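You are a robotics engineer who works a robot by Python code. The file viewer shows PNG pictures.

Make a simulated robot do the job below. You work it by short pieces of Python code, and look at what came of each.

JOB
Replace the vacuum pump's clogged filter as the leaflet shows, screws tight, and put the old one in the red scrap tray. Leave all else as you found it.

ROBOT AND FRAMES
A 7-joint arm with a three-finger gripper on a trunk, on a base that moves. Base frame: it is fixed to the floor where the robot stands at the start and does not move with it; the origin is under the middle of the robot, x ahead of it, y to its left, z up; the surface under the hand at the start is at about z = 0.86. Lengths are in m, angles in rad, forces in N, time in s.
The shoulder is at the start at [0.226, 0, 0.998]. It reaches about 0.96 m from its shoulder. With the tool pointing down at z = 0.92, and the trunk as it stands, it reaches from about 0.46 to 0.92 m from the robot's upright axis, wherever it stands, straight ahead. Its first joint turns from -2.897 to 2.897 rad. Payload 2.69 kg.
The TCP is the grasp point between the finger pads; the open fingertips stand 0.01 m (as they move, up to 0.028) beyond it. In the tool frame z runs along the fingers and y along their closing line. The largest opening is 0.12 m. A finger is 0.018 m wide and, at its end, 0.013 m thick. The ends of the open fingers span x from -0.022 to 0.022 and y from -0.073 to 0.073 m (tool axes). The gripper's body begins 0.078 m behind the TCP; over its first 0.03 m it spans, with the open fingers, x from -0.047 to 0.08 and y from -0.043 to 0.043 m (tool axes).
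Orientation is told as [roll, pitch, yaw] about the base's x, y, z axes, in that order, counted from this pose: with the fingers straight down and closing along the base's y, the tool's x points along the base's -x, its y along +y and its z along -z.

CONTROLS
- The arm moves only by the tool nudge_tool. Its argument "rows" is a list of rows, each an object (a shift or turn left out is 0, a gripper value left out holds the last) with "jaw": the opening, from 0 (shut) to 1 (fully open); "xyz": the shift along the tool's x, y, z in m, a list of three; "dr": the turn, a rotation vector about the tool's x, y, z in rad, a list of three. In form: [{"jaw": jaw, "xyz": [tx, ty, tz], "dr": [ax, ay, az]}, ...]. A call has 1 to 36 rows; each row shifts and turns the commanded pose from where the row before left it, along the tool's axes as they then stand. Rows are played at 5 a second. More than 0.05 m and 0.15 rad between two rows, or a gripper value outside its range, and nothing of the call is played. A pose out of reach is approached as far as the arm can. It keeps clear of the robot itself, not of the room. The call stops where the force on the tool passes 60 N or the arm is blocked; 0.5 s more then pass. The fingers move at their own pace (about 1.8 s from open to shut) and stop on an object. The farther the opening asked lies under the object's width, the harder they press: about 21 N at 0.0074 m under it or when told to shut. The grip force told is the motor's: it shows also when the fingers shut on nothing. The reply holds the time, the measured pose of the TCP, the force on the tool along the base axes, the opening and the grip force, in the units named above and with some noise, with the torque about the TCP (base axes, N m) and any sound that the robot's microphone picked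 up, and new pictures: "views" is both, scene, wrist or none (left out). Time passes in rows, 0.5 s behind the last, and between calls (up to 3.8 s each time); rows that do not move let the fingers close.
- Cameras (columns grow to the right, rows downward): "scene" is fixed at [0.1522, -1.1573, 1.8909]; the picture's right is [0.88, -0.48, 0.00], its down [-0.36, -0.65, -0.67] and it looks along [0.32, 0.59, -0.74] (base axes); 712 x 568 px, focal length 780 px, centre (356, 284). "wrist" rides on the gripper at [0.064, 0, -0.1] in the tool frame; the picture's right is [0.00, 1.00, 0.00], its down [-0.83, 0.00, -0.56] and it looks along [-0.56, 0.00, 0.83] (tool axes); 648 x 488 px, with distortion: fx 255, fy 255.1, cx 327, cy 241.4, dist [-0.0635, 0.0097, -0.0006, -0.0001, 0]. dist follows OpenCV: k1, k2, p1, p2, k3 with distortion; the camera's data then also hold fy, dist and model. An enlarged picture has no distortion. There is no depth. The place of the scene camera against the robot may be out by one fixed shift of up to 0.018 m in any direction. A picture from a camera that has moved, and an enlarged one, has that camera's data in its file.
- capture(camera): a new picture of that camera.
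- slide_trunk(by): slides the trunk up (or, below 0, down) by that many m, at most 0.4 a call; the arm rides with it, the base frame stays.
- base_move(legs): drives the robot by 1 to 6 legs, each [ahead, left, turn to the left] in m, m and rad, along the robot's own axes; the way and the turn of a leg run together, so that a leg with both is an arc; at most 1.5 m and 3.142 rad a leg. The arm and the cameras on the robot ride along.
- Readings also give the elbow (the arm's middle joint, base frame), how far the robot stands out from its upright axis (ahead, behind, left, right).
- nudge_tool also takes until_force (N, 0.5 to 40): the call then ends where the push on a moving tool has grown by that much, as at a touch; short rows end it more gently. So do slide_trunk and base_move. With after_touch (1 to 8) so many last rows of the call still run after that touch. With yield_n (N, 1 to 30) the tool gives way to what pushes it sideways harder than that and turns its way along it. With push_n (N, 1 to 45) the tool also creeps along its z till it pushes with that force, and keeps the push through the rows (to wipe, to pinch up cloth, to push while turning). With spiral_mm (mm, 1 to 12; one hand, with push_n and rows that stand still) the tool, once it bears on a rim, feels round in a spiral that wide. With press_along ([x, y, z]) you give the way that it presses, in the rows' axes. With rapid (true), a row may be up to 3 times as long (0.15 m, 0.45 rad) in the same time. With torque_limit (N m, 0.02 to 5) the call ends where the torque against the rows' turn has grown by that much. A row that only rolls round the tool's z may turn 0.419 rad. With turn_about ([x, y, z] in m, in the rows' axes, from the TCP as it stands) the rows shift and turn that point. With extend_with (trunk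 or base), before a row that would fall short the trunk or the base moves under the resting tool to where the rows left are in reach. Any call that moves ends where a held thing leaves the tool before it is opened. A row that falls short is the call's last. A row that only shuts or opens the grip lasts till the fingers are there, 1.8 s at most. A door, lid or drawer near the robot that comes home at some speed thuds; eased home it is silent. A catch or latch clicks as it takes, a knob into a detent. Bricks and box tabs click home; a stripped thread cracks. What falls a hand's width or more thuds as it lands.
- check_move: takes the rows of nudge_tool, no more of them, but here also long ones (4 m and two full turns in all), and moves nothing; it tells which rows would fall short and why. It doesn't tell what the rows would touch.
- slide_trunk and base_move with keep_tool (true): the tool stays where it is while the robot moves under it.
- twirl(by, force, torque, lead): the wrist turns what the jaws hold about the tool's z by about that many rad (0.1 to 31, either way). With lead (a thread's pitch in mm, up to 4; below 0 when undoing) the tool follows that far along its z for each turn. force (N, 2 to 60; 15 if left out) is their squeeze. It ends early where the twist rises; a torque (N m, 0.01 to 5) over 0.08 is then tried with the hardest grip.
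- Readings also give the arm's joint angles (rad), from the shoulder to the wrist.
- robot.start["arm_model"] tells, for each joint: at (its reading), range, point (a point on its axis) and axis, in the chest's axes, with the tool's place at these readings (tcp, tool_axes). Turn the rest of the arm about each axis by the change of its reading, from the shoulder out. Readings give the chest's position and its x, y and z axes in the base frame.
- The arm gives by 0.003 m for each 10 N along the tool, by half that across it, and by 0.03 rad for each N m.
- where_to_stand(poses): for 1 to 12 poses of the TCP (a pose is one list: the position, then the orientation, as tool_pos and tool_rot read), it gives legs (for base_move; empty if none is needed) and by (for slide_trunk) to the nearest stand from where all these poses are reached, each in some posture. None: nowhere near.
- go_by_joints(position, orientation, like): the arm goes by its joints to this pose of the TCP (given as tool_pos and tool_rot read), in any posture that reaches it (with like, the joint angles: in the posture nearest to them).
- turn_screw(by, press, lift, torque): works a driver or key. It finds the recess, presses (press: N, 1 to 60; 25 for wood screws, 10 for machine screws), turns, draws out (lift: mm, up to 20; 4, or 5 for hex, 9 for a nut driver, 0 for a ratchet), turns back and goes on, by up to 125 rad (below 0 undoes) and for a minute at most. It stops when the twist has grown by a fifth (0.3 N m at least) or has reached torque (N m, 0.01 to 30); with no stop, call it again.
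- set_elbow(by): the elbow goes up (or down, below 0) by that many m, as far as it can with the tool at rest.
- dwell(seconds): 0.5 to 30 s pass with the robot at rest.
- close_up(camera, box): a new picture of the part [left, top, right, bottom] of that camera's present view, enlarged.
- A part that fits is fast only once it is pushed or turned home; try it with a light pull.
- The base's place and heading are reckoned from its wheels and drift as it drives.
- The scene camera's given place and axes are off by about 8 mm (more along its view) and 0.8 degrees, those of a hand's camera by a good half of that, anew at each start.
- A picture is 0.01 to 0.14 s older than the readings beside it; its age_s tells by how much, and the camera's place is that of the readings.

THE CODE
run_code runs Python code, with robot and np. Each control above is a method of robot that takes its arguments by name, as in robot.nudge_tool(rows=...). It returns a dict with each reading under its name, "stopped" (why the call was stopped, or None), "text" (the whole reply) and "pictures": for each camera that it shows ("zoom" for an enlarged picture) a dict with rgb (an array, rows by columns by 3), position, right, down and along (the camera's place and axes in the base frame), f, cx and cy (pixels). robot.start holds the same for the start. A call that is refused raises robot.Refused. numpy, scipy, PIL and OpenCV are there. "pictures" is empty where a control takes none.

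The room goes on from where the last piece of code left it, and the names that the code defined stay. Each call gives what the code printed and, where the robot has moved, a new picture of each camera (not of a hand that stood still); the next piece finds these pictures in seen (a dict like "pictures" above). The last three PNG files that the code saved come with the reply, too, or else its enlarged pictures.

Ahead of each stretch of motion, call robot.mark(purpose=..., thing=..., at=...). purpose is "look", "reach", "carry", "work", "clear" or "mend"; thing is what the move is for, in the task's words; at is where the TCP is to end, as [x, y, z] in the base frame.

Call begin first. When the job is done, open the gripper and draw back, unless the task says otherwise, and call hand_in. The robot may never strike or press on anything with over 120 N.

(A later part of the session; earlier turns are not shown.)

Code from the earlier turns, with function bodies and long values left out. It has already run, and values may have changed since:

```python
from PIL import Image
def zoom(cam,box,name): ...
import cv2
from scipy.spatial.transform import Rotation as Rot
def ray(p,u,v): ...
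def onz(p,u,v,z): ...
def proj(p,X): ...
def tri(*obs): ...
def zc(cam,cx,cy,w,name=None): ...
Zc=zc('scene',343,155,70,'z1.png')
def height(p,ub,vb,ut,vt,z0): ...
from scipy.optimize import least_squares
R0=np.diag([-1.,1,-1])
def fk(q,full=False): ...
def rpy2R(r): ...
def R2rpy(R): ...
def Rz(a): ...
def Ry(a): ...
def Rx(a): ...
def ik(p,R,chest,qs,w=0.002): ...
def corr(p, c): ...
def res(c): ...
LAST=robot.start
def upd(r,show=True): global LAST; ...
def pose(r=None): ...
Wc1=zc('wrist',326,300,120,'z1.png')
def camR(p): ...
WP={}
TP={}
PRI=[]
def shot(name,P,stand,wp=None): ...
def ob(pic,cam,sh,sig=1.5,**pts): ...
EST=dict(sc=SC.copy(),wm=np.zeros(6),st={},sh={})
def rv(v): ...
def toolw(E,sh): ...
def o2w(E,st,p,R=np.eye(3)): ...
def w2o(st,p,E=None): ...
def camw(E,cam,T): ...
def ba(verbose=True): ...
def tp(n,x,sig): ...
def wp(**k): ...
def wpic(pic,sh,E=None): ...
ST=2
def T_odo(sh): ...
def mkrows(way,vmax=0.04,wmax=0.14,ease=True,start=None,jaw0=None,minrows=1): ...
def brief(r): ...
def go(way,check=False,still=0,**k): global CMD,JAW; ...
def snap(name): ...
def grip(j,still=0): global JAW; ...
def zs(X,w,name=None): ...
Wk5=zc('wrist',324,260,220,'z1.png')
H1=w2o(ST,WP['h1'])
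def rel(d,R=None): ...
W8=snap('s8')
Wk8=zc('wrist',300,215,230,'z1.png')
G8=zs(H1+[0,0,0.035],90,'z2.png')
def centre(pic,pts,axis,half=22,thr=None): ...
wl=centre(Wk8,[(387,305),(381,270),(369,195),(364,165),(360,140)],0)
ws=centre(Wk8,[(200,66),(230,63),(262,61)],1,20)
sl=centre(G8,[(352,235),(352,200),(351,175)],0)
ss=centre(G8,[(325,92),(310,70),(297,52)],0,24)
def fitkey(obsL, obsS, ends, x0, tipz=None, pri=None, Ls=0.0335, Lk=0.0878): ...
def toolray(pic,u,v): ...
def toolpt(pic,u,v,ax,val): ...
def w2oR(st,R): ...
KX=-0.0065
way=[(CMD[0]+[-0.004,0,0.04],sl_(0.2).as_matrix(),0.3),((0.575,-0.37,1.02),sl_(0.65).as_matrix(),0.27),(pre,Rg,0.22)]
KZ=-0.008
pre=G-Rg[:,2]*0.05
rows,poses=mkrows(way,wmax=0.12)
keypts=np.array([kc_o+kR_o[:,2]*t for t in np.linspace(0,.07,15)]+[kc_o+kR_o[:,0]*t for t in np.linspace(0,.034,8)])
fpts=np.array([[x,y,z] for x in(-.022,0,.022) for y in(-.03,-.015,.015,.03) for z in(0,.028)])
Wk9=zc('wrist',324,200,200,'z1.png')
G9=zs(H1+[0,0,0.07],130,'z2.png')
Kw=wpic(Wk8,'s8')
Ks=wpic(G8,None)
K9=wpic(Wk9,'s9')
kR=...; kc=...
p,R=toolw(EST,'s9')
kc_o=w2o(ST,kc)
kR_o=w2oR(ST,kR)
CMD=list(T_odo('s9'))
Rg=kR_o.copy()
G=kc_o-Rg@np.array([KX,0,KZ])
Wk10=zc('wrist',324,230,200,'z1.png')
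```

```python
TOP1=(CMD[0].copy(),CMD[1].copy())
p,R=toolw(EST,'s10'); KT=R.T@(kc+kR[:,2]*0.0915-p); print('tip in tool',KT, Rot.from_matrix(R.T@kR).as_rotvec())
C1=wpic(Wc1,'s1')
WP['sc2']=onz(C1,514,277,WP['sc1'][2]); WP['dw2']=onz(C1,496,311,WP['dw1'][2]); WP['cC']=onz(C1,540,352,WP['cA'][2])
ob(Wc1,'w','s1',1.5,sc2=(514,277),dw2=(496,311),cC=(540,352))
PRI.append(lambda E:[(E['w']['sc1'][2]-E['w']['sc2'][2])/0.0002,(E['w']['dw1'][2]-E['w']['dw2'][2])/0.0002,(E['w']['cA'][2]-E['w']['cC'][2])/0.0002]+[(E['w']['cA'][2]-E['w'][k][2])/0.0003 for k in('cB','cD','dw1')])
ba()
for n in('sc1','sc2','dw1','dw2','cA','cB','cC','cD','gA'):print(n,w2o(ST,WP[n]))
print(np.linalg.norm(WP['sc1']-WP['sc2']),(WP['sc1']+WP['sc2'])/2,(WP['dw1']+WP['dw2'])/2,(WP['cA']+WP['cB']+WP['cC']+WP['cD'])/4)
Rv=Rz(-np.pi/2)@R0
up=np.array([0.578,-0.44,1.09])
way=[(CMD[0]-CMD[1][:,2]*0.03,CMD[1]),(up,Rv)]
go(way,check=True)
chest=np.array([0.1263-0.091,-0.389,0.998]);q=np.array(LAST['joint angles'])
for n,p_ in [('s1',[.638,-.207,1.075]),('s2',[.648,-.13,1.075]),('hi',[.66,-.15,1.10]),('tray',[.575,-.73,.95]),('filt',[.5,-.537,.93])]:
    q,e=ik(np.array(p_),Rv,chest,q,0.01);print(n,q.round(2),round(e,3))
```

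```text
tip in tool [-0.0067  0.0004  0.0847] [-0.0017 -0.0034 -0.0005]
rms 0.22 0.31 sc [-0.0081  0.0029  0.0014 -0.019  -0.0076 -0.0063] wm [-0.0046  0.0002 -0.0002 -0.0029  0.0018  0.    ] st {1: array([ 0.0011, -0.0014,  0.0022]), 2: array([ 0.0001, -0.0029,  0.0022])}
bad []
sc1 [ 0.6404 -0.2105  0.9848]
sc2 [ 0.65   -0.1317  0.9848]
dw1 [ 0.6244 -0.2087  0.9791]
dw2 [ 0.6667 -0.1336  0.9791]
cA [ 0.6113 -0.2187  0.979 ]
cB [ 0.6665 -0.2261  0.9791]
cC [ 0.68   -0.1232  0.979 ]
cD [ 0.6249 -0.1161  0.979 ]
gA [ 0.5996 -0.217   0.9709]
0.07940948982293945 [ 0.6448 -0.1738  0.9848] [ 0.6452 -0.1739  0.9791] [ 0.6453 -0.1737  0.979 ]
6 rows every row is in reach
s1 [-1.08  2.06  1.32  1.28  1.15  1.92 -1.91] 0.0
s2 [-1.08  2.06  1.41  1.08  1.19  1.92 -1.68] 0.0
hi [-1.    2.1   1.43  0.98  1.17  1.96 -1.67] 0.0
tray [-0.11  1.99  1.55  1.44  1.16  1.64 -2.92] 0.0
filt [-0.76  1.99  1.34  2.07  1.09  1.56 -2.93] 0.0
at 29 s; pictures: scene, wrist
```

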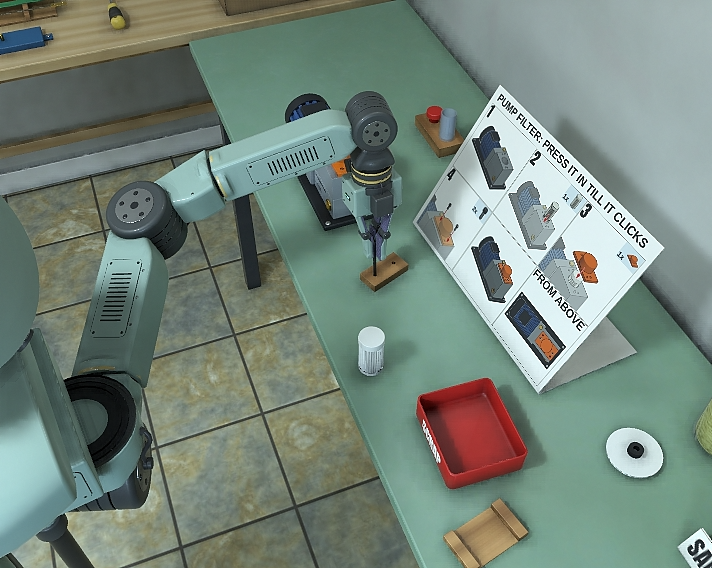

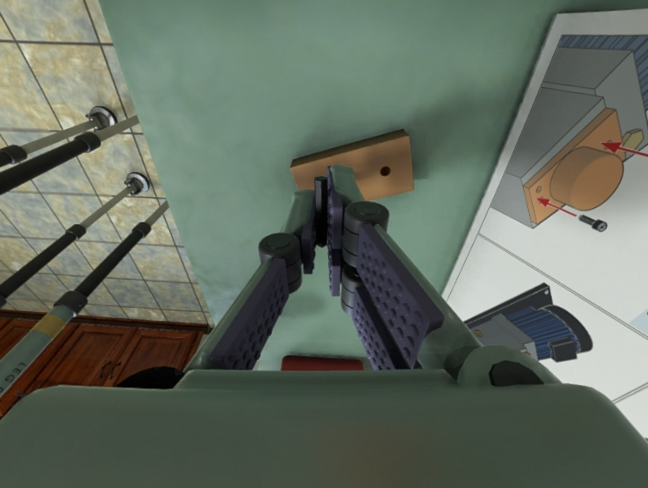

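```python
robot.mark(purpose='carry',thing='hex key',at=[0.64,-0.204,1.076])
up=np.array([0.578,-0.425,1.092])
r=go([(CMD[0]-CMD[1][:,2]*0.03,CMD[1]),(up,Rv)],vmax=0.035)
W11=snap('s11'); G11=zs(up+[0,0,-0.05],110,'z1.png')
b0=np.array(LAST['robot x, y, heading']);print(b0)
r=upd(robot.base_move(legs=[[0.06,0.185,0]]),False)
CMD=list(pose(r)); brief(r); print(r['robot x, y, heading'])
ST=3; EST['st'][3]=EST['st'][2].copy()
W12=snap('s12'); uv=proj(wpic(W12,'s12'),(WP['sc1']+WP['sc2'])/2); Wk12=zc('wrist',uv[0],uv[1],230,'z2.png'); G12=zs(w2o(ST,WP['sc1'])+[0,-0.015,0.035],110,'z3.png')
```

```text
t 30.6 stop None pos [ 0.5767 -0.4253  1.0926] rot [0.001, 0.0, -1.574] F [-0.4, -0.5, -1.2] T [0.02, 0.02, 0.06] w 0.0052 g 19.1 
 q [-1.047, 2.049, 1.26, 1.278, 1.168, 1.974, -1.958] dev mm [-1.3 -0.3  0.6] mrad [-0.  -1.  -3.2]
  ["joints allow a turn about the tool's z of: [4.887, -1.047]"]
[-0.1513 -0.5885 -0.002 ]
t 32.9 stop None pos [ 0.6349 -0.2436  1.0916] rot [0.001, 0.0, -1.574] F [-0.6, 0.1, -0.2] T [0.0, 0.04, 0.0] w 0.0052 g 19.6 
 q [-1.047, 2.049, 1.26, 1.276, 1.168, 1.976, -1.957] dev mm [0. 0. 0.] mrad [0. 0. 0.]
[-0.092, -0.4078, 0.002]
at 33 s; pictures: scene, wrist, z1.png, z2.png, z3.png
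```

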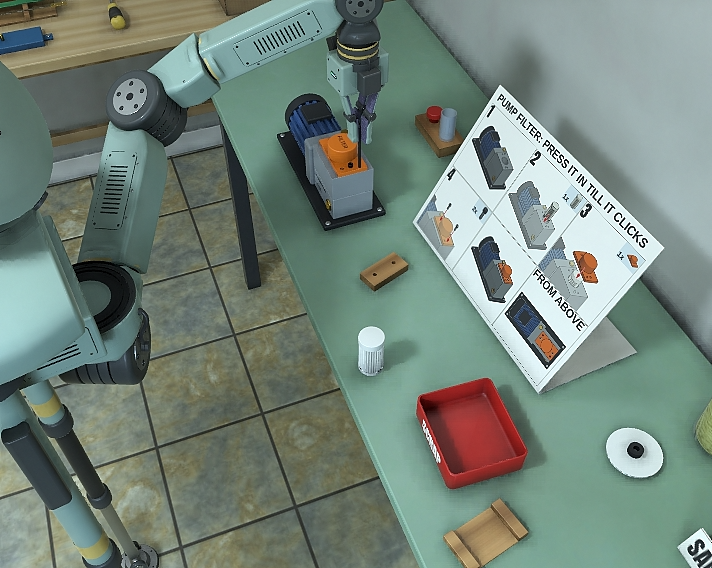

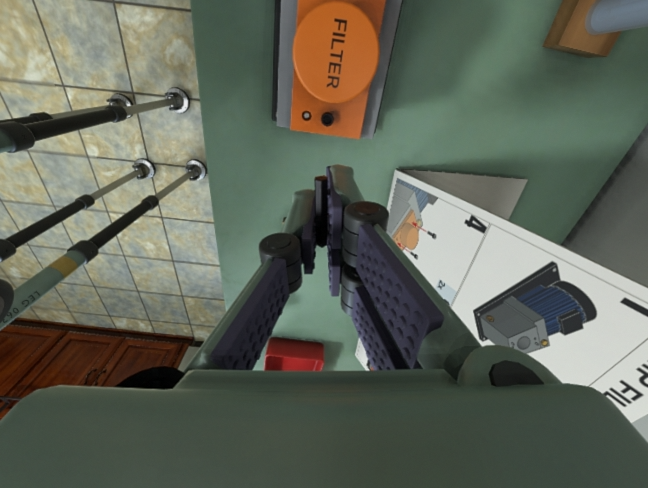

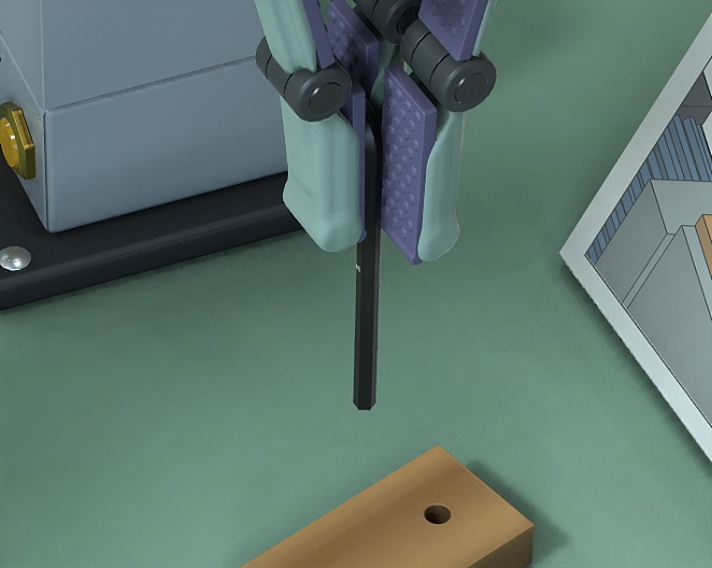

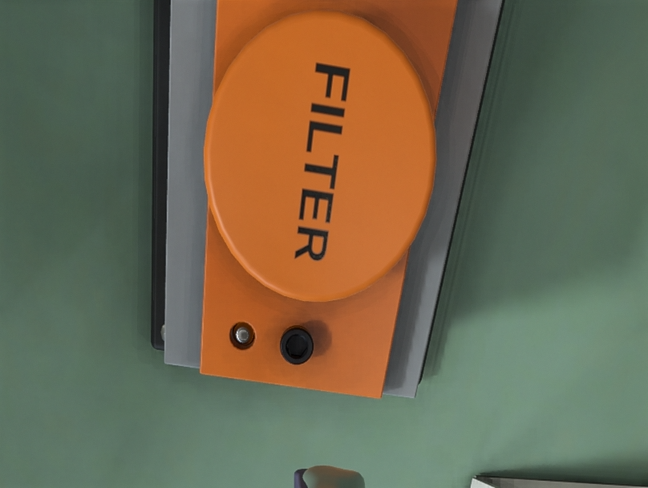

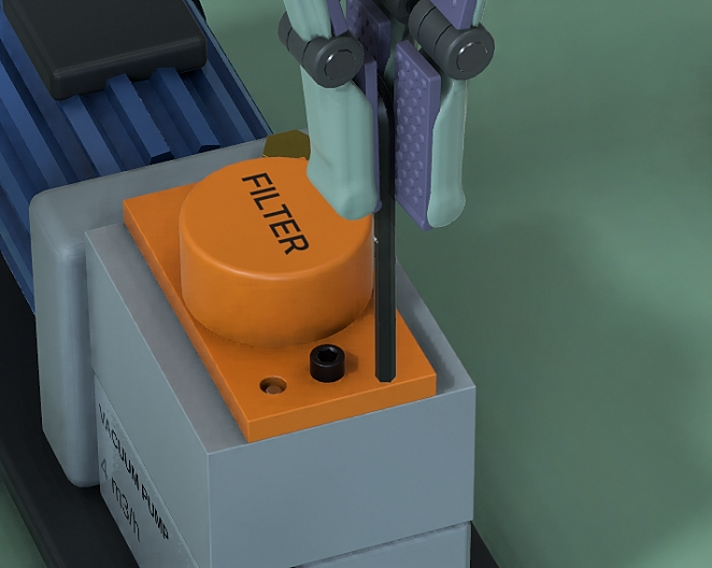

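```python
ob(Wk12,'w','s12',1.2,sc1=(296.5,346),dw1=(242,335.5),cA=(200,374),cB=(382,399),gA=(164,364))
tp('kt2',KT,[.0006,.0006,.0008]); tp('z2b',(-0.0217,0.0026,0.027),[.0004,.0005,.001])
ob(G11,'s','s11',1.5,kt2=(364.5,403.5));ob(G12,'s','s12',1.5,kt2=(385.5,377),sc1=(327.5,356),dw1=(273,385))
ob(G11,'s','s11',2,z2b=(416,264));ob(G12,'s','s12',2,z2b=(425,229))
ob(Wk10,'w','s10',1.5,h2=(521,55),hA=(215,46),hC=(613,116))
ba()
print(TP['kt2']['x'],TP['z2b']['x'],EST['sh']['s12'])
for n in('sc1','sc2'):print(n,w2o(ST,WP[n]))
```

```text
rms 0.22 0.33 sc [-0.0082  0.0024  0.0014 -0.0195 -0.0074 -0.0063] wm [-0.0048  0.0001 -0.0005 -0.0029  0.0017 -0.    ] st {1: array([ 0.0012, -0.0014,  0.0025]), 2: array([ 0.0005, -0.003 ,  0.0017]), 3: array([ 0.0009, -0.0014, -0.0028])}
bad []
[-0.0067  0.0001  0.0849] [-0.0218  0.0031  0.0262] [-0.0001  0.     -0.0001  0.     -0.     -0.    ]
sc1 [ 0.6387 -0.2116  0.9848]
sc2 [ 0.6479 -0.1327  0.9848]
at 33 s; pictures: none, as the robot has not moved
```

```python
def enh(pic,name,g=0.5,crop=None,s=1):
    a=(255*(pic['rgb']/255.)**g).astype(np.uint8)
    if crop: a=a[crop[1]:crop[3],crop[0]:crop[2]]
    if s!=1: a=cv2.resize(a,None,fx=s,fy=s,interpolation=cv2.INTER_CUBIC)
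    Image.fromarray(a).save(name)
uv=proj(wpic(W12,'s12'),WP['sc1']); A=zc('wrist',uv[0],uv[1],50); enh(A,'z1.png',0.45)
enh(Wc1,'z2.png',0.45,(464,227,564,327),6)
enh(Zc,'z3.png',0.45,(383,335,483,435),6)
```

```text
at 33 s; pictures: z1.png, z2.png, z3.png
```

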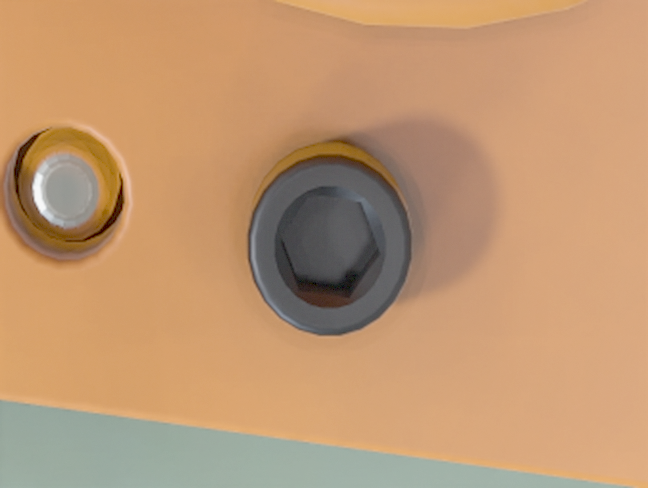

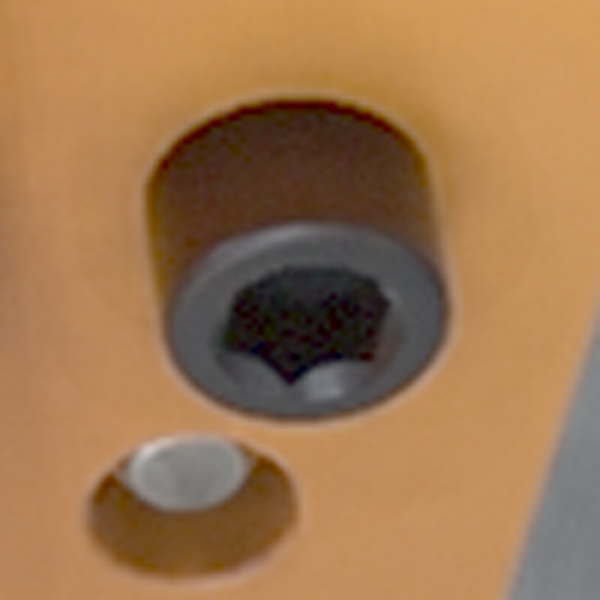

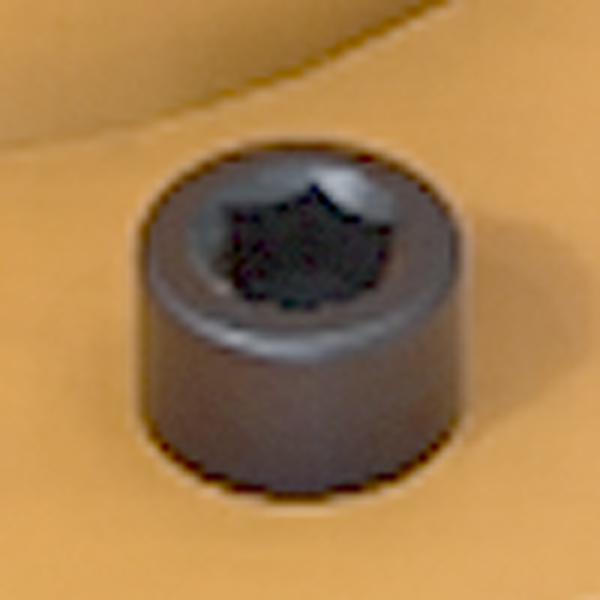

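```python
KT=TP['kt2']['x'].copy()
CMD=list(T_odo('s12'))
S1=w2o(ST,WP['sc1']);S2=w2o(ST,WP['sc2'])
pyaw=np.arctan2(*(S2-S1)[1::-1])-np.pi/2;print(pyaw)
def keypose(tip,yaw): 
    R=Rz(yaw)@R0; return np.array(tip)-R@KT,R
y1=pyaw-np.pi
tip0=CMD[0]+CMD[1]@KT
way=[keypose((tip0+S1)/2*[1,1,0]+[0,0,1.002],(y1-1.574)/2),keypose(S1+[0,0,0.005],y1)]
robot.mark(purpose='reach',thing='first cover screw',at=[float(v) for v in way[-1][0]])
r=go(way,still=1)
W13=snap('s13'); G13=zs(S1+[0,0,0.008],60,'z1.png'); Wk13=zc('wrist',324,180,200,'z2.png')
p,R=T_odo('s13');print('tip-screw',(p+R@KT-S1)*1000, proj(wpic(G13,None),o2w(EST,ST,S1+[0,0,.005])[0]))
```

```text
-0.1163056309580266
t 36.2 stop None pos [ 0.6463 -0.2125  1.0757] rot [-0.002, 0.001, 3.024] F [0.4, -0.7, 0.3] T [-0.02, 0.0, -0.02] w 0.0052 g 19.6 
 q [-1.035, 1.958, 1.21, 1.23, 1.295, 2.019, -0.215] dev mm [ 0.9 -0.3  1. ] mrad [ 1.9 -1.2 -1.3]
  ["joints allow a turn about the tool's z of: [3.142, -2.793]"]
tip-screw [ 1.1138 -0.2647  6.0936] [350.7873 300.0349]
at 36 s; pictures: scene, wrist, z1.png, z2.png
```

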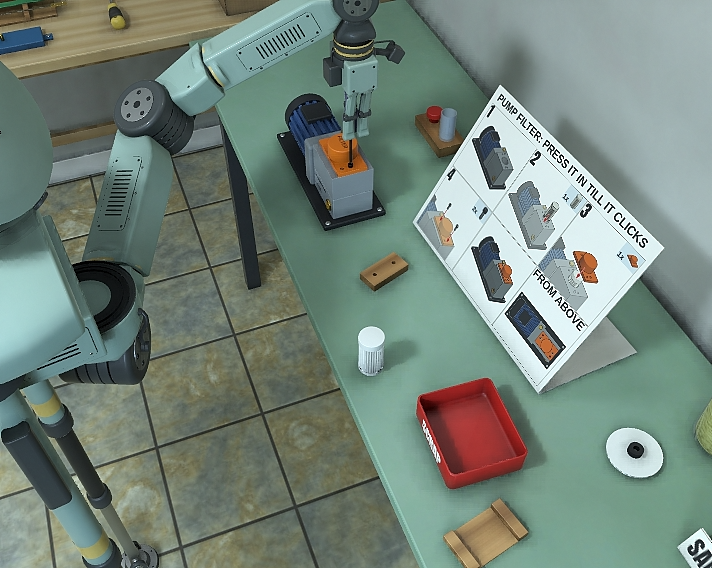

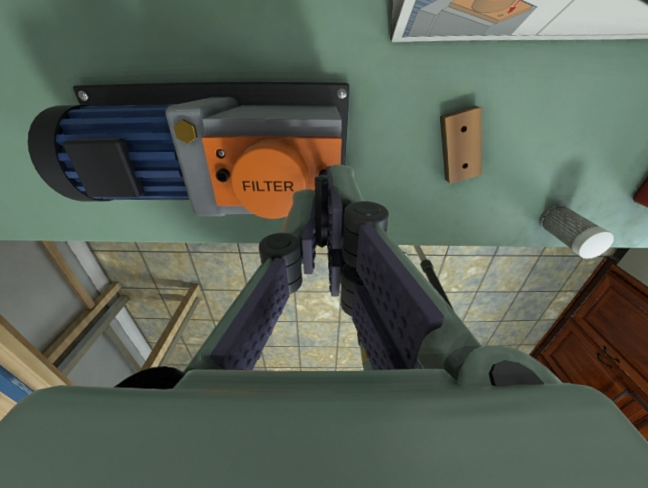

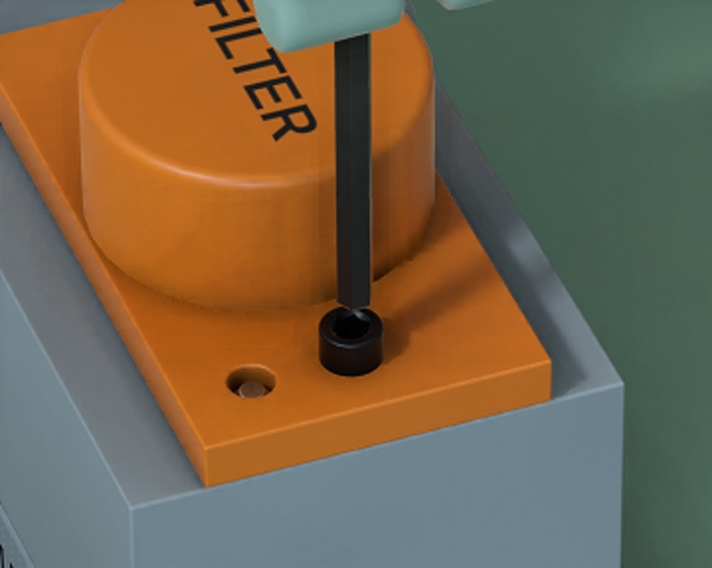

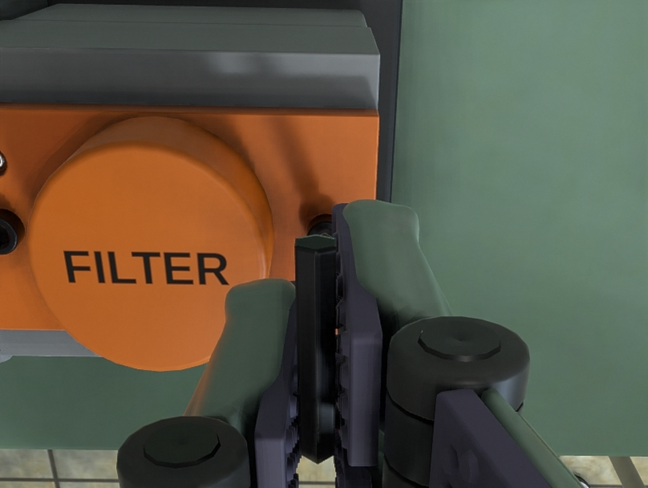

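```python
Ws2=zc('wrist',235,165,100); enh(Ws2,'z3.png',0.6)
robot.mark(purpose='work',thing='first cover screw',at=[float(v) for v in CMD[0]])
r=upd(robot.turn_screw(by=-25,press=10,lift=5))
CMD=list(pose(r))
W14=snap('s14'); G14=zs(S1+[0,0,0.03],100,'z1.png'); Wk14=zc('wrist',324,210,200,'z2.png')
```

```text
clock: 91.0
tool_pos: [0.6389, -0.213, 1.0732]
tool_rot: [0.011, 0.063, -1.049]
wrist_force: [0.0, 0.1, -0.6]
ft_torque: [-0.02, -0.02, 0.0]
gripper_width: 0.0052
grasp_force: 19.3
joint angles: [-1.091, 2.18, 1.489, 1.269, 1.052, 1.843, -2.351]
elbow: [0.3034, -0.1662, 1.205]
trunk travel left (down, up): [-0.575, 0.039]
robot x, y, heading: [-0.0919, -0.4075, 0.002]
stands out: [0.781, 0.306, 0.32, 0.306]
chest position: [0.0354, -0.4069, 0.9978]
chest axes: [[1.0, 0.0006, 0.0], [-0.0006, 1.0, 0.0], [0.0, 0.0, 1.0]]
turned: -9.111
at 91 s; pictures: scene, wrist, z3.png, z1.png, z2.png
```

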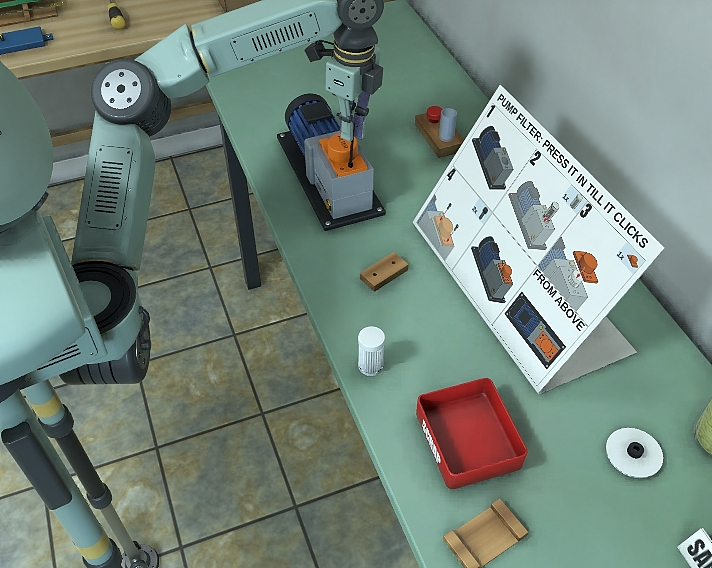

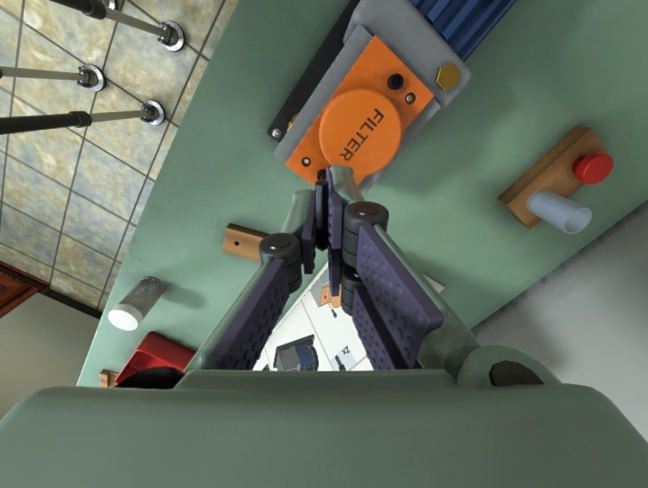

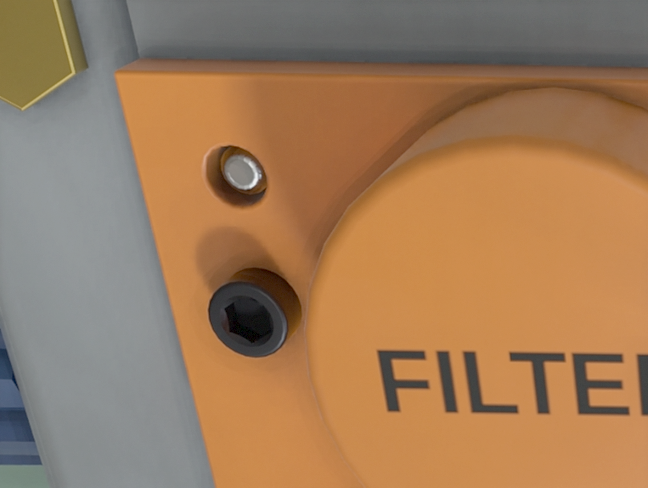

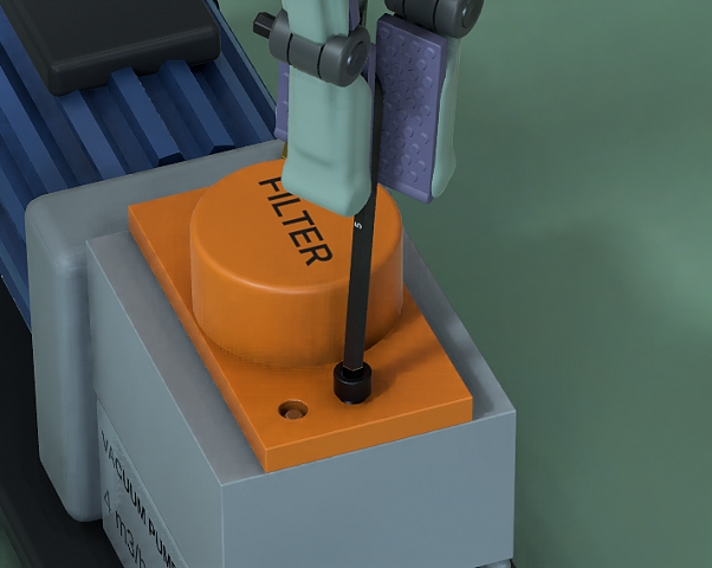

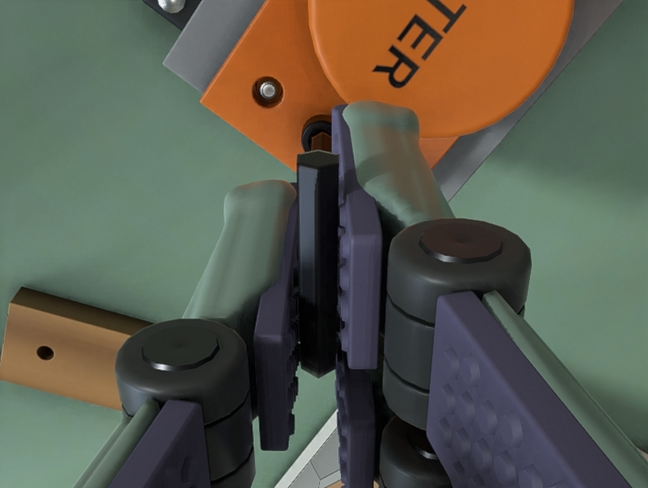

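```python
A14=zs(S1+[0,0,0.004],30); enh(A14,'z1.png',0.6)
B14=zc('wrist',322,180,50); enh(B14,'z2.png',0.6)
ob(Ws2,'w','s13',1.5,sc2=(248,319),dw2=(234.5,176.5),cC=(115,72))
ob(Wk13,'w','s13',1.5,cB=(379,112))
ob(G13,'s','s13',1.5,kt2=(353.5,296))
ob(Wk14,'w','s14',1.5,dw1=(267,92),cA=(201,101),gA=(163,63),h1=(45.5,352.5))
ba()
for n in('sc1','sc2'):print(n,w2o(ST,WP[n]))
print(EST['sh']['s14'])
enh(Wk5,'z3.png',1)
a=W8['rgb'][25:65,335:375]; Image.fromarray(cv2.resize(a,None,fx=14,fy=14,interpolation=cv2.INTER_CUBIC)).save('z3.png')
```

```text
rms 0.24 0.37 sc [-0.0087  0.0022  0.0007 -0.0203 -0.0061 -0.006 ] wm [-0.0046 -0.0006 -0.0001 -0.0029  0.0019  0.0001] st {1: array([ 0.001 , -0.0012,  0.0022]), 2: array([ 0.0003, -0.0023,  0.0013]), 3: array([ 0.001 , -0.0007,  0.0011])}
bad []
sc1 [ 0.6393 -0.2123  0.9848]
sc2 [ 0.6494 -0.1333  0.9847]
[ 0.      0.      0.     -0.      0.0005  0.    ]
at 91 s; pictures: z1.png, z2.png, z3.png
```

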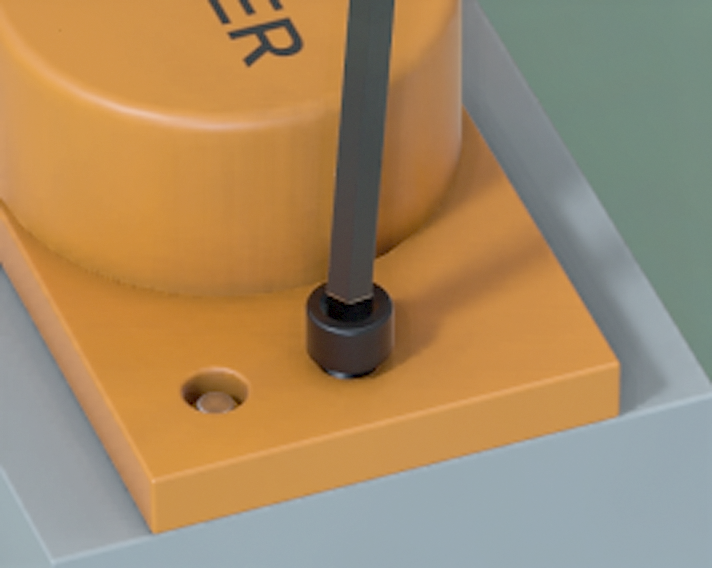

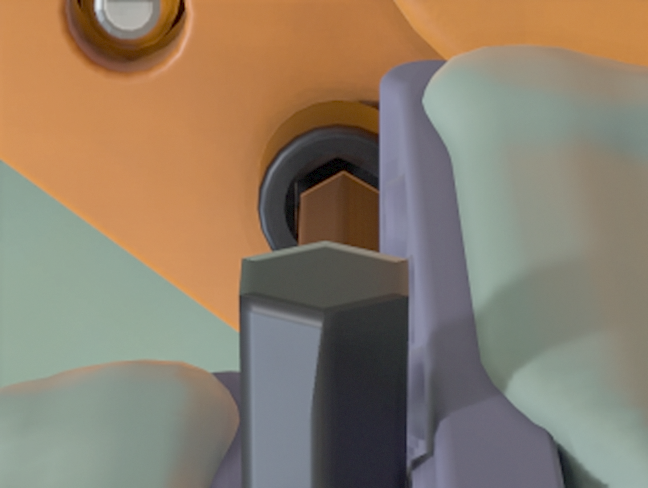

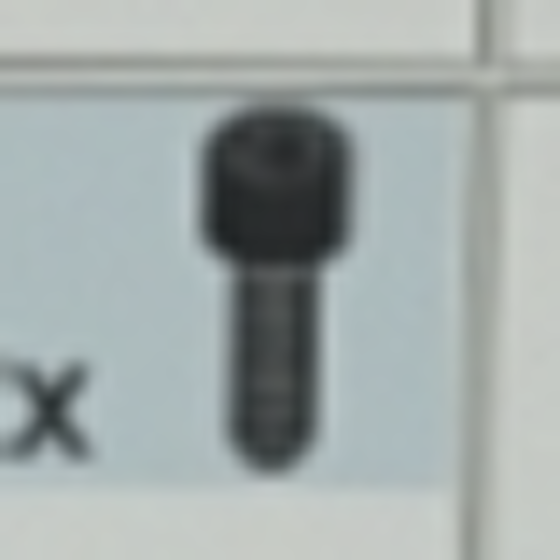

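```python
def onaxis(pic,u,v,X):
    o,d=ray(pic,u,v); t=((X-o)[:2]@d[:2])/(d[:2]@d[:2]); P=o+t*d; return P[2],(P-X)[:2]
As=wpic(A14,None);Bw=wpic(B14,'s14');Gs=wpic(G14,None)
print('seated px',proj(As,WP['sc1']),'now',onaxis(As,351,308,WP['sc1']))
l1=centre(A14,[(370,12),(366,60),(360,150),(354,240)],0,32); l2=centre(G14,[(362,240),(358,300)],0,16);print(l1,l2)
p,R=toolw(EST,'s14')
def keyfit2(p,R,lines,pts,x0=(-0.0065,0,-0.008,0,0,0),Lk=0.0917,Ls=0.0334):
    def f(x):
        c=p+R@x[:3];K=R@rv(x[3:]);r=[]
        for pic,u,v,ax in lines:
            o,d=ray(pic,u,v);n=np.cross(d,K[:,ax]);r.append((c-o)@n/np.linalg.norm(n))
        for pic,u,v,X in pts:
            o,d=ray(pic,u,v);r+=list(np.cross(c+K@X-o,d))
        r+=[x[1]*0.5,x[3]*0.01,x[5]*0.01,x[4]*0.001]
        return np.array(r)*1000
    s=least_squares(f,np.array(x0,float),x_scale=.001);x=s.x
    print('res',s.fun.round(2));print('corner',x[:3],'rot',x[3:],'tip',x[:3]+rv(x[3:])@[0,0,Lk]);return x
Lk=0.0917;Ls=0.0334
KP=keyfit2(p,R,[(As,*a[:2],2) for a in l1],[(As,350.5,287.5,(0,0,Lk)),(Bw,344,171,(0.0029,0,Lk)),(Bw,327,240,(Ls,0,0.0029)),(Bw,325,310,(Ls,0,-0.0029))])
KT=KP[:3]+rv(KP[3:])@[0,0,Lk]; print('tip - screw',(p+R@KT-WP['sc1'])*1000,'key axis',R@rv(KP[3:])[:,2])
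```

```text
seated px [349.2511 317.3039] now (np.float64(0.9861086741029621), array([ 0.0002, -0.0001]))
[[371.128   12.5     46.2654]
 [367.1284  60.5     45.9374]
 [360.3485 150.5     45.5483]
 [353.1073 240.5     44.5855]] [[362.6172 240.5     20.349 ]
 [357.8714 300.5     20.1303]]
res [-0.08 -0.09 -0.04 -0.03 -0.08 -0.03 -0.08 -0.01 -0.07  0.01 -0.1  -0.07  0.    0.05  0.    0.01 -0.   -0.01  0.14  0.02]
corner [-0.0067 -0.     -0.0083] rot [-0.0009  0.0193  0.014 ] tip [-0.0049  0.0001  0.0834]
tip - screw [-0.1077 -0.3047  4.5983] key axis [-0.0305  0.0767 -0.9966]
at 91 s; pictures: none, as the robot has not moved
```

```python
KR=rv(KP[3:])
def keypose(tip,yaw):
    R=Rz(yaw)@R0@KR.T; return np.array(tip)-R@KT,R
def keyyaw(R):
    x=(R@KR)[:,0]; return np.arctan2(-x[1],-x[0])
def keyrows(seq,start=None):
    """seq: list of (tip,yaw) -> rows"""
    p,R=start or CMD; rows=[]
    for tip,yaw in seq:
        pn,Rn=keypose(tip,yaw)
        rows.append(dict(xyz=[float(v) for v in R.T@(pn-p)],dr=[float(v) for v in Rot.from_matrix(R.T@Rn).as_rotvec()])); p,R=pn,Rn
    return rows,[p,R]
def prof(total,step):
    n=max(1,int(np.ceil(abs(total)/step+1.0))) if abs(total)>step else 1
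    w=np.ones(n)
    if n>=3: w[0]=w[-1]=0.5
    return np.cumsum(w)/w.sum()
def play(seq,still=0,quiet=False,**k):
    global CMD
    rows,end=keyrows(seq); rows+=[dict(xyz=[0,0,0])]*still
    r=upd(robot.nudge_tool(rows=rows,**k),False)
    CMD=list(pose(r)) if (r['stopped'] or 'push_n' in k) else end
    if not quiet: brief(r)
    return r
CMD=list(T_odo('s14')); S1=w2o(ST,WP['sc1']);S2=w2o(ST,WP['sc2'])
psi=keyyaw(CMD[1]); print(psi)
HZ=0.9861
STK=5*np.pi/3
tip=np.array([S1[0],S1[1],HZ+0.003])
seq=[(tip,psi-STK*s) for s in prof(STK,0.38)]
print(robot.check_move(rows=keyrows(seq)[0])['text'])
robot.mark(purpose='work',thing='first cover screw',at=[float(v) for v in keypose(tip,psi)[0]])
r=play(seq,still=1,rapid=True); PSI=psi-STK
W15=snap('s15');A15=zs(S1+[0,0,0.004],30); enh(A15,'z1.png',0.6);B15=zc('wrist',322,180,50); enh(B15,'z2.png',0.6)
```

```text
-1.061300969505365
every row is in reach
t 94.4 stop None pos [ 0.6322 -0.2118  1.0733] rot [-0.007, -0.02, -0.007] F [0.3, 0.6, -0.7] T [0.02, 0.02, -0.03] w 0.0052 g 19.5 
 q [-1.084, 1.934, 1.166, 1.306, 1.292, 2.016, 2.786] dev mm [-0.5  0.5  0.9] mrad [-6.  -0.6 -7. ]
  ["joints allow a turn about the tool's z of: [0.175, -5.76]"]
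at 94 s; pictures: scene, wrist, z1.png, z2.png
```

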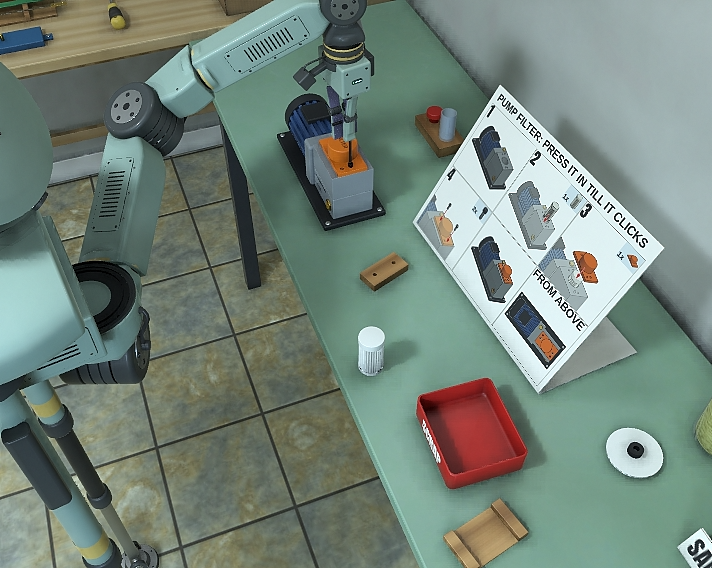

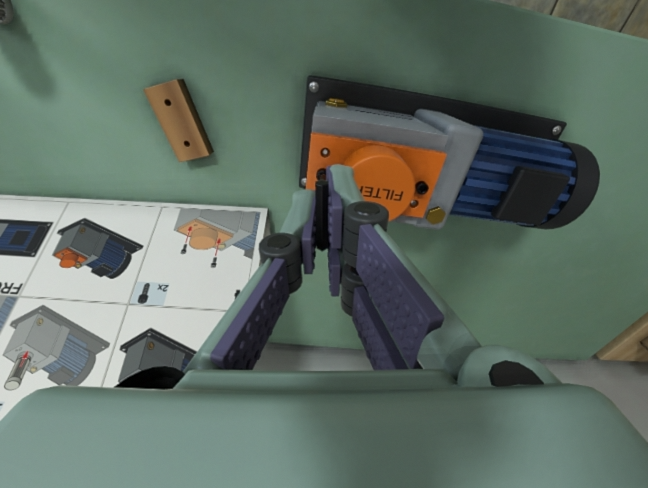

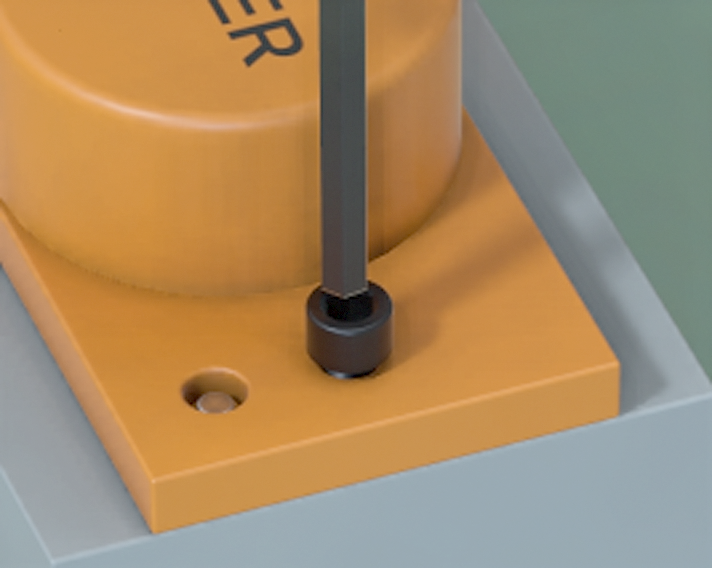

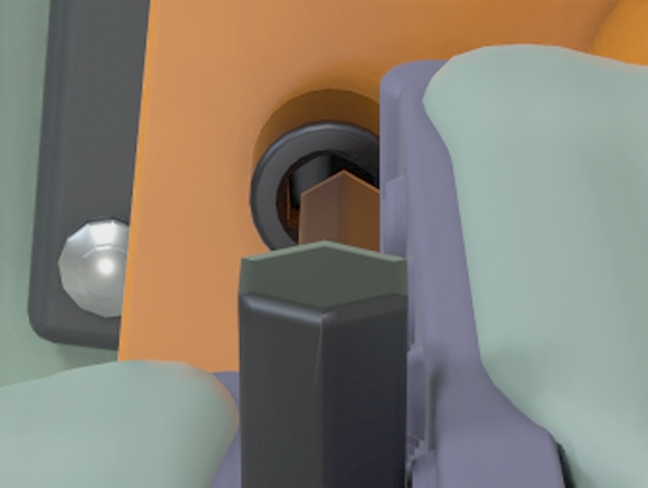

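```python
OFF=np.array([0.0002,-0.0008,0])
def T(z,S=None,off=None):
    S=SCR if S is None else S; return np.array([S[0],S[1],z])+(OFF if off is None else off)
SCR=S1
r=play([(T(HZ+0.001),PSI)]+[(T(HZ-0.0015*i),PSI) for i in range(0,5)],until_force=4)
p,R=pose(); print('tip',p+R@KT-[S1[0],S1[1],HZ])
A16=zs(S1+[0,0,0.004],30); enh(A16,'z1.png',0.6);B16=zc('wrist',322,180,50); enh(B16,'z2.png',0.6)
```

```text
t 96.3 stop stopped in row 6: the force on the tool changed by as much as was asked; the commanded pose now lies on the row's line, as far along as the tool got pos [ 0.6325 -0.2129  1.0668] rot [-0.006, -0.02, -0.003] F [0.5, -0.5, 1.2] T [0.01, -0.03, 0.0] w 0.0052 g 19.3 
 q [-1.089, 1.925, 1.169, 1.326, 1.295, 2.005, 2.772] dev mm [0. 0. 0.] mrad [0. 0. 0.]
  ["joints allow a turn about the tool's z of: [0.175, -5.76]", "stopped in row 6: the force on the tool changed by as much as was asked; the commanded pose now lies on the row's line, as far along as the tool got"]
tip [-0.0002 -0.0011 -0.0025]
at 96 s; pictures: scene, wrist, z1.png, z2.png
```

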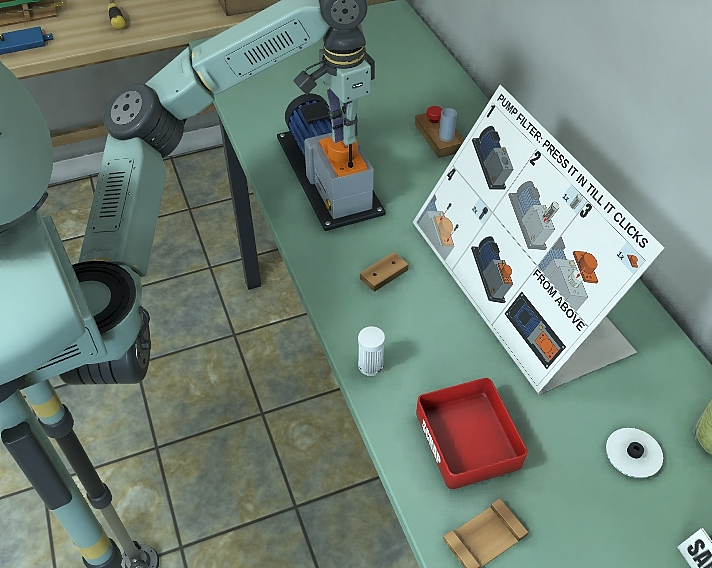

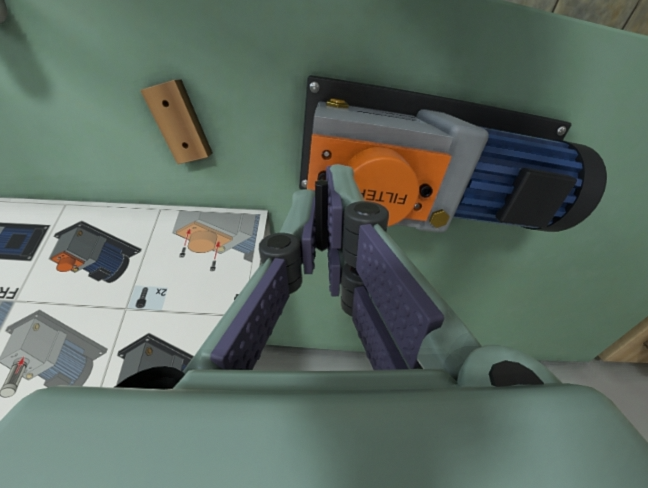

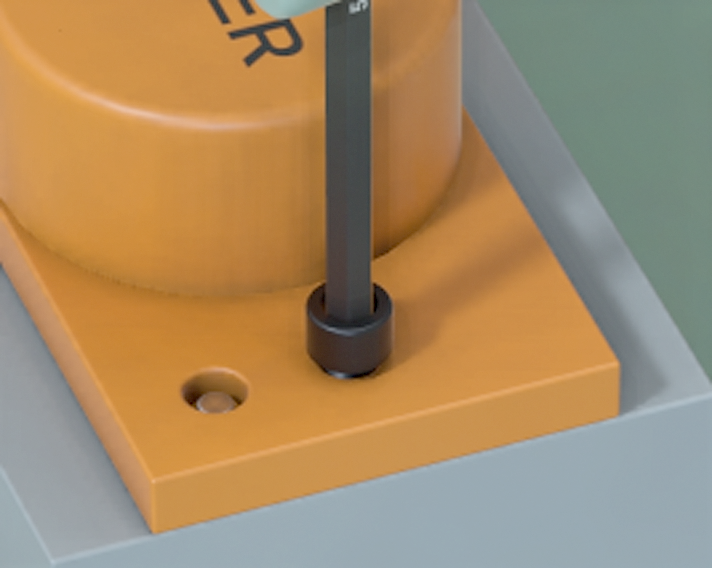

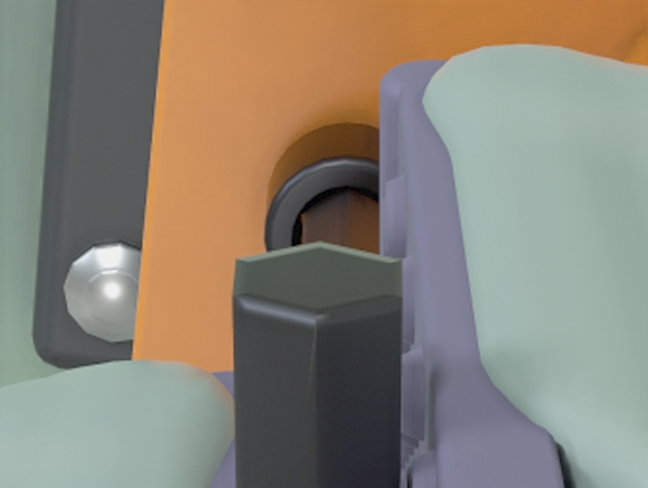

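```python
def resync(yaw):
    global CMD
    p,R=keypose(T(0),yaw); p[2]=pose()[0][2]; CMD=[p,R]; return (p+R@KT)[2]
Z=resync(PSI); print(Z-HZ)
def headz(X,show=None):
    A=zs(w2o(ST,X)+[0,0,0.004],30)
    if show: enh(A,show,0.6)
    return A
seq=[(T(Z+0.001*STK/2/np.pi*s),PSI+STK*s) for s in prof(STK,0.38)]
r=play(seq,still=2,rapid=True); Z+=0.001*STK/2/np.pi; PSI+=STK
A=headz(WP['sc1'],'z1.png');B=zc('wrist',322,180,50); enh(B,'z2.png',0.6)
```

```text
-0.0025519023308130384
t 100.0 stop None pos [ 0.6355 -0.2074  1.0685] rot [0.002, -0.016, -1.048] F [-0.2, 0.5, 3.7] T [-0.03, -0.02, -0.02] w 0.0052 g 19.3 
 q [-1.136, 2.114, 1.412, 1.288, 1.063, 1.836, -2.36] dev mm [-0.7  0.   0.9] mrad [ 4.4 -0.9 -0.6]
  ['mean force: [0.75, -0.21, 3.19]', "joints allow a turn about the tool's z of: [5.411, -0.524]"]
at 100 s; pictures: scene, wrist, z1.png, z2.png
```

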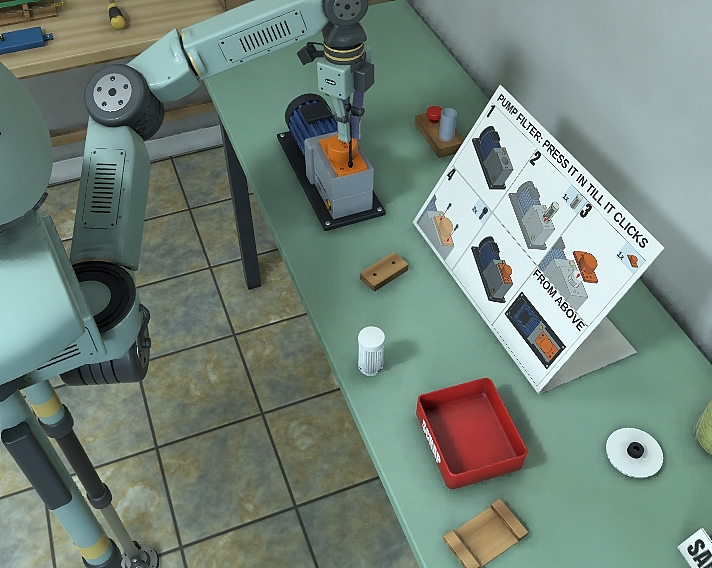

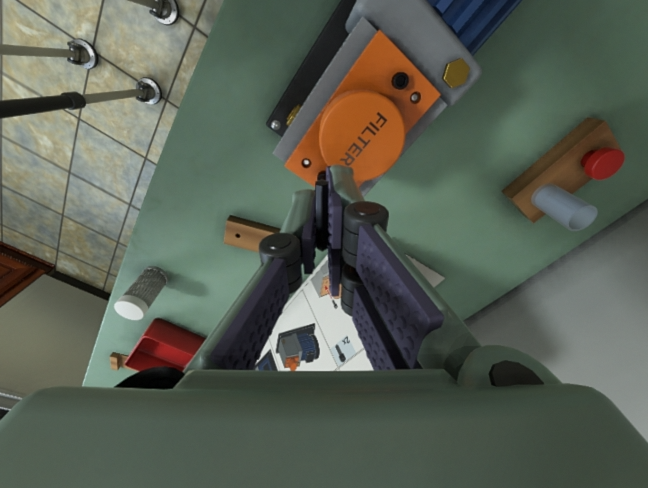

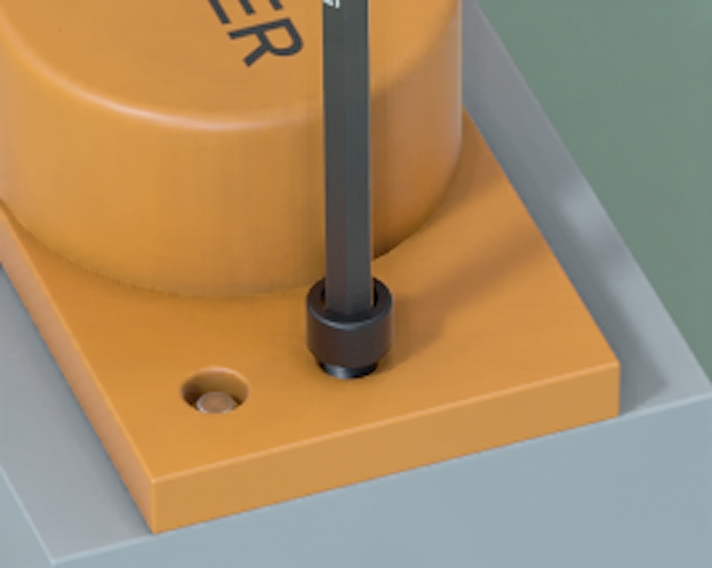

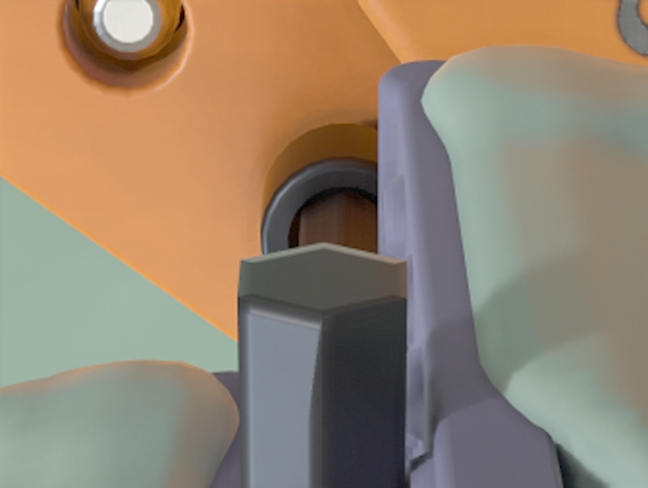

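```python
PITCH=0.001
def seq_turn(sg,stk=None,step=0.41):
    global Z,PSI
    stk=STK if stk is None else stk
    s=[(T(Z+sg*PITCH*stk/2/np.pi*x),PSI+sg*stk*x) for x in prof(stk,step)]
    Z+=sg*PITCH*stk/2/np.pi; PSI+=sg*stk; return s
def seq_back(sg,stk=None,lift=0.006,step=0.41):
    global PSI
    stk=STK if stk is None else stk
    s=[(T(Z+lift),PSI),(T(Z+lift),PSI)]+[(T(Z+lift),PSI-sg*stk*x) for x in prof(stk,step)]
    PSI-=sg*stk
    return s+[(T(Z+lift-0.001),PSI),(T(Z+0.003),PSI),(T(Z),PSI)]
def line(r,tag=''):
    p,R=pose(r); mf=[l for l in r['text'].split('\n') if l.startswith('mean force') or 'sound' in l or 'heard' in l]
    print(tag,'t',r['clock'],'stop',r['stopped'],'F',r['wrist_force'],'T',r['ft_torque'],'dz %.1f'%((p-CMD[0])[2]*1000),'tipz %.4f'%(p+R@KT)[2],'w',r['gripper_width'],'j7',r['joint angles'][6],mf)
def headrise(A,ref):
    g=lambda a:a['rgb'].astype(np.float32).max(axis=2)
    a=g(A);b=g(ref)
    def prof_(im):
        s=np.r_[im[150:385,310:318].mean(1)+im[150:385,381:389].mean(1)]/2; i=np.where(s<90)[0]
        return (i.min()+i.max())/2 if len(i) else np.nan
    return (prof_(b)-prof_(a))
r=play(seq_back(+1),rapid=True,quiet=True);line(r)
if r['wrist_force'][2]<7 and not r['stopped']:
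    r=play(seq_turn(+1)+seq_back(+1),rapid=True,quiet=True);line(r)
A=headz(WP['sc1'],'z1.png');B=zc('wrist',322,180,50); enh(B,'z2.png',0.6);print(headrise(A,A14))
```

```text
t 104.1 stop None F [0.1, -0.8, 2.1] T [0.0, -0.02, -0.02] dz -0.1 tipz 0.9843 w 0.0052 j7 2.775 []
 t 111.1 stop None F [0.0, -0.3, -0.1] T [-0.01, 0.03, -0.02] dz 1.2 tipz 0.9865 w 0.0052 j7 2.775 []
3.0
at 111 s; pictures: scene, wrist, z1.png, z2.png
```

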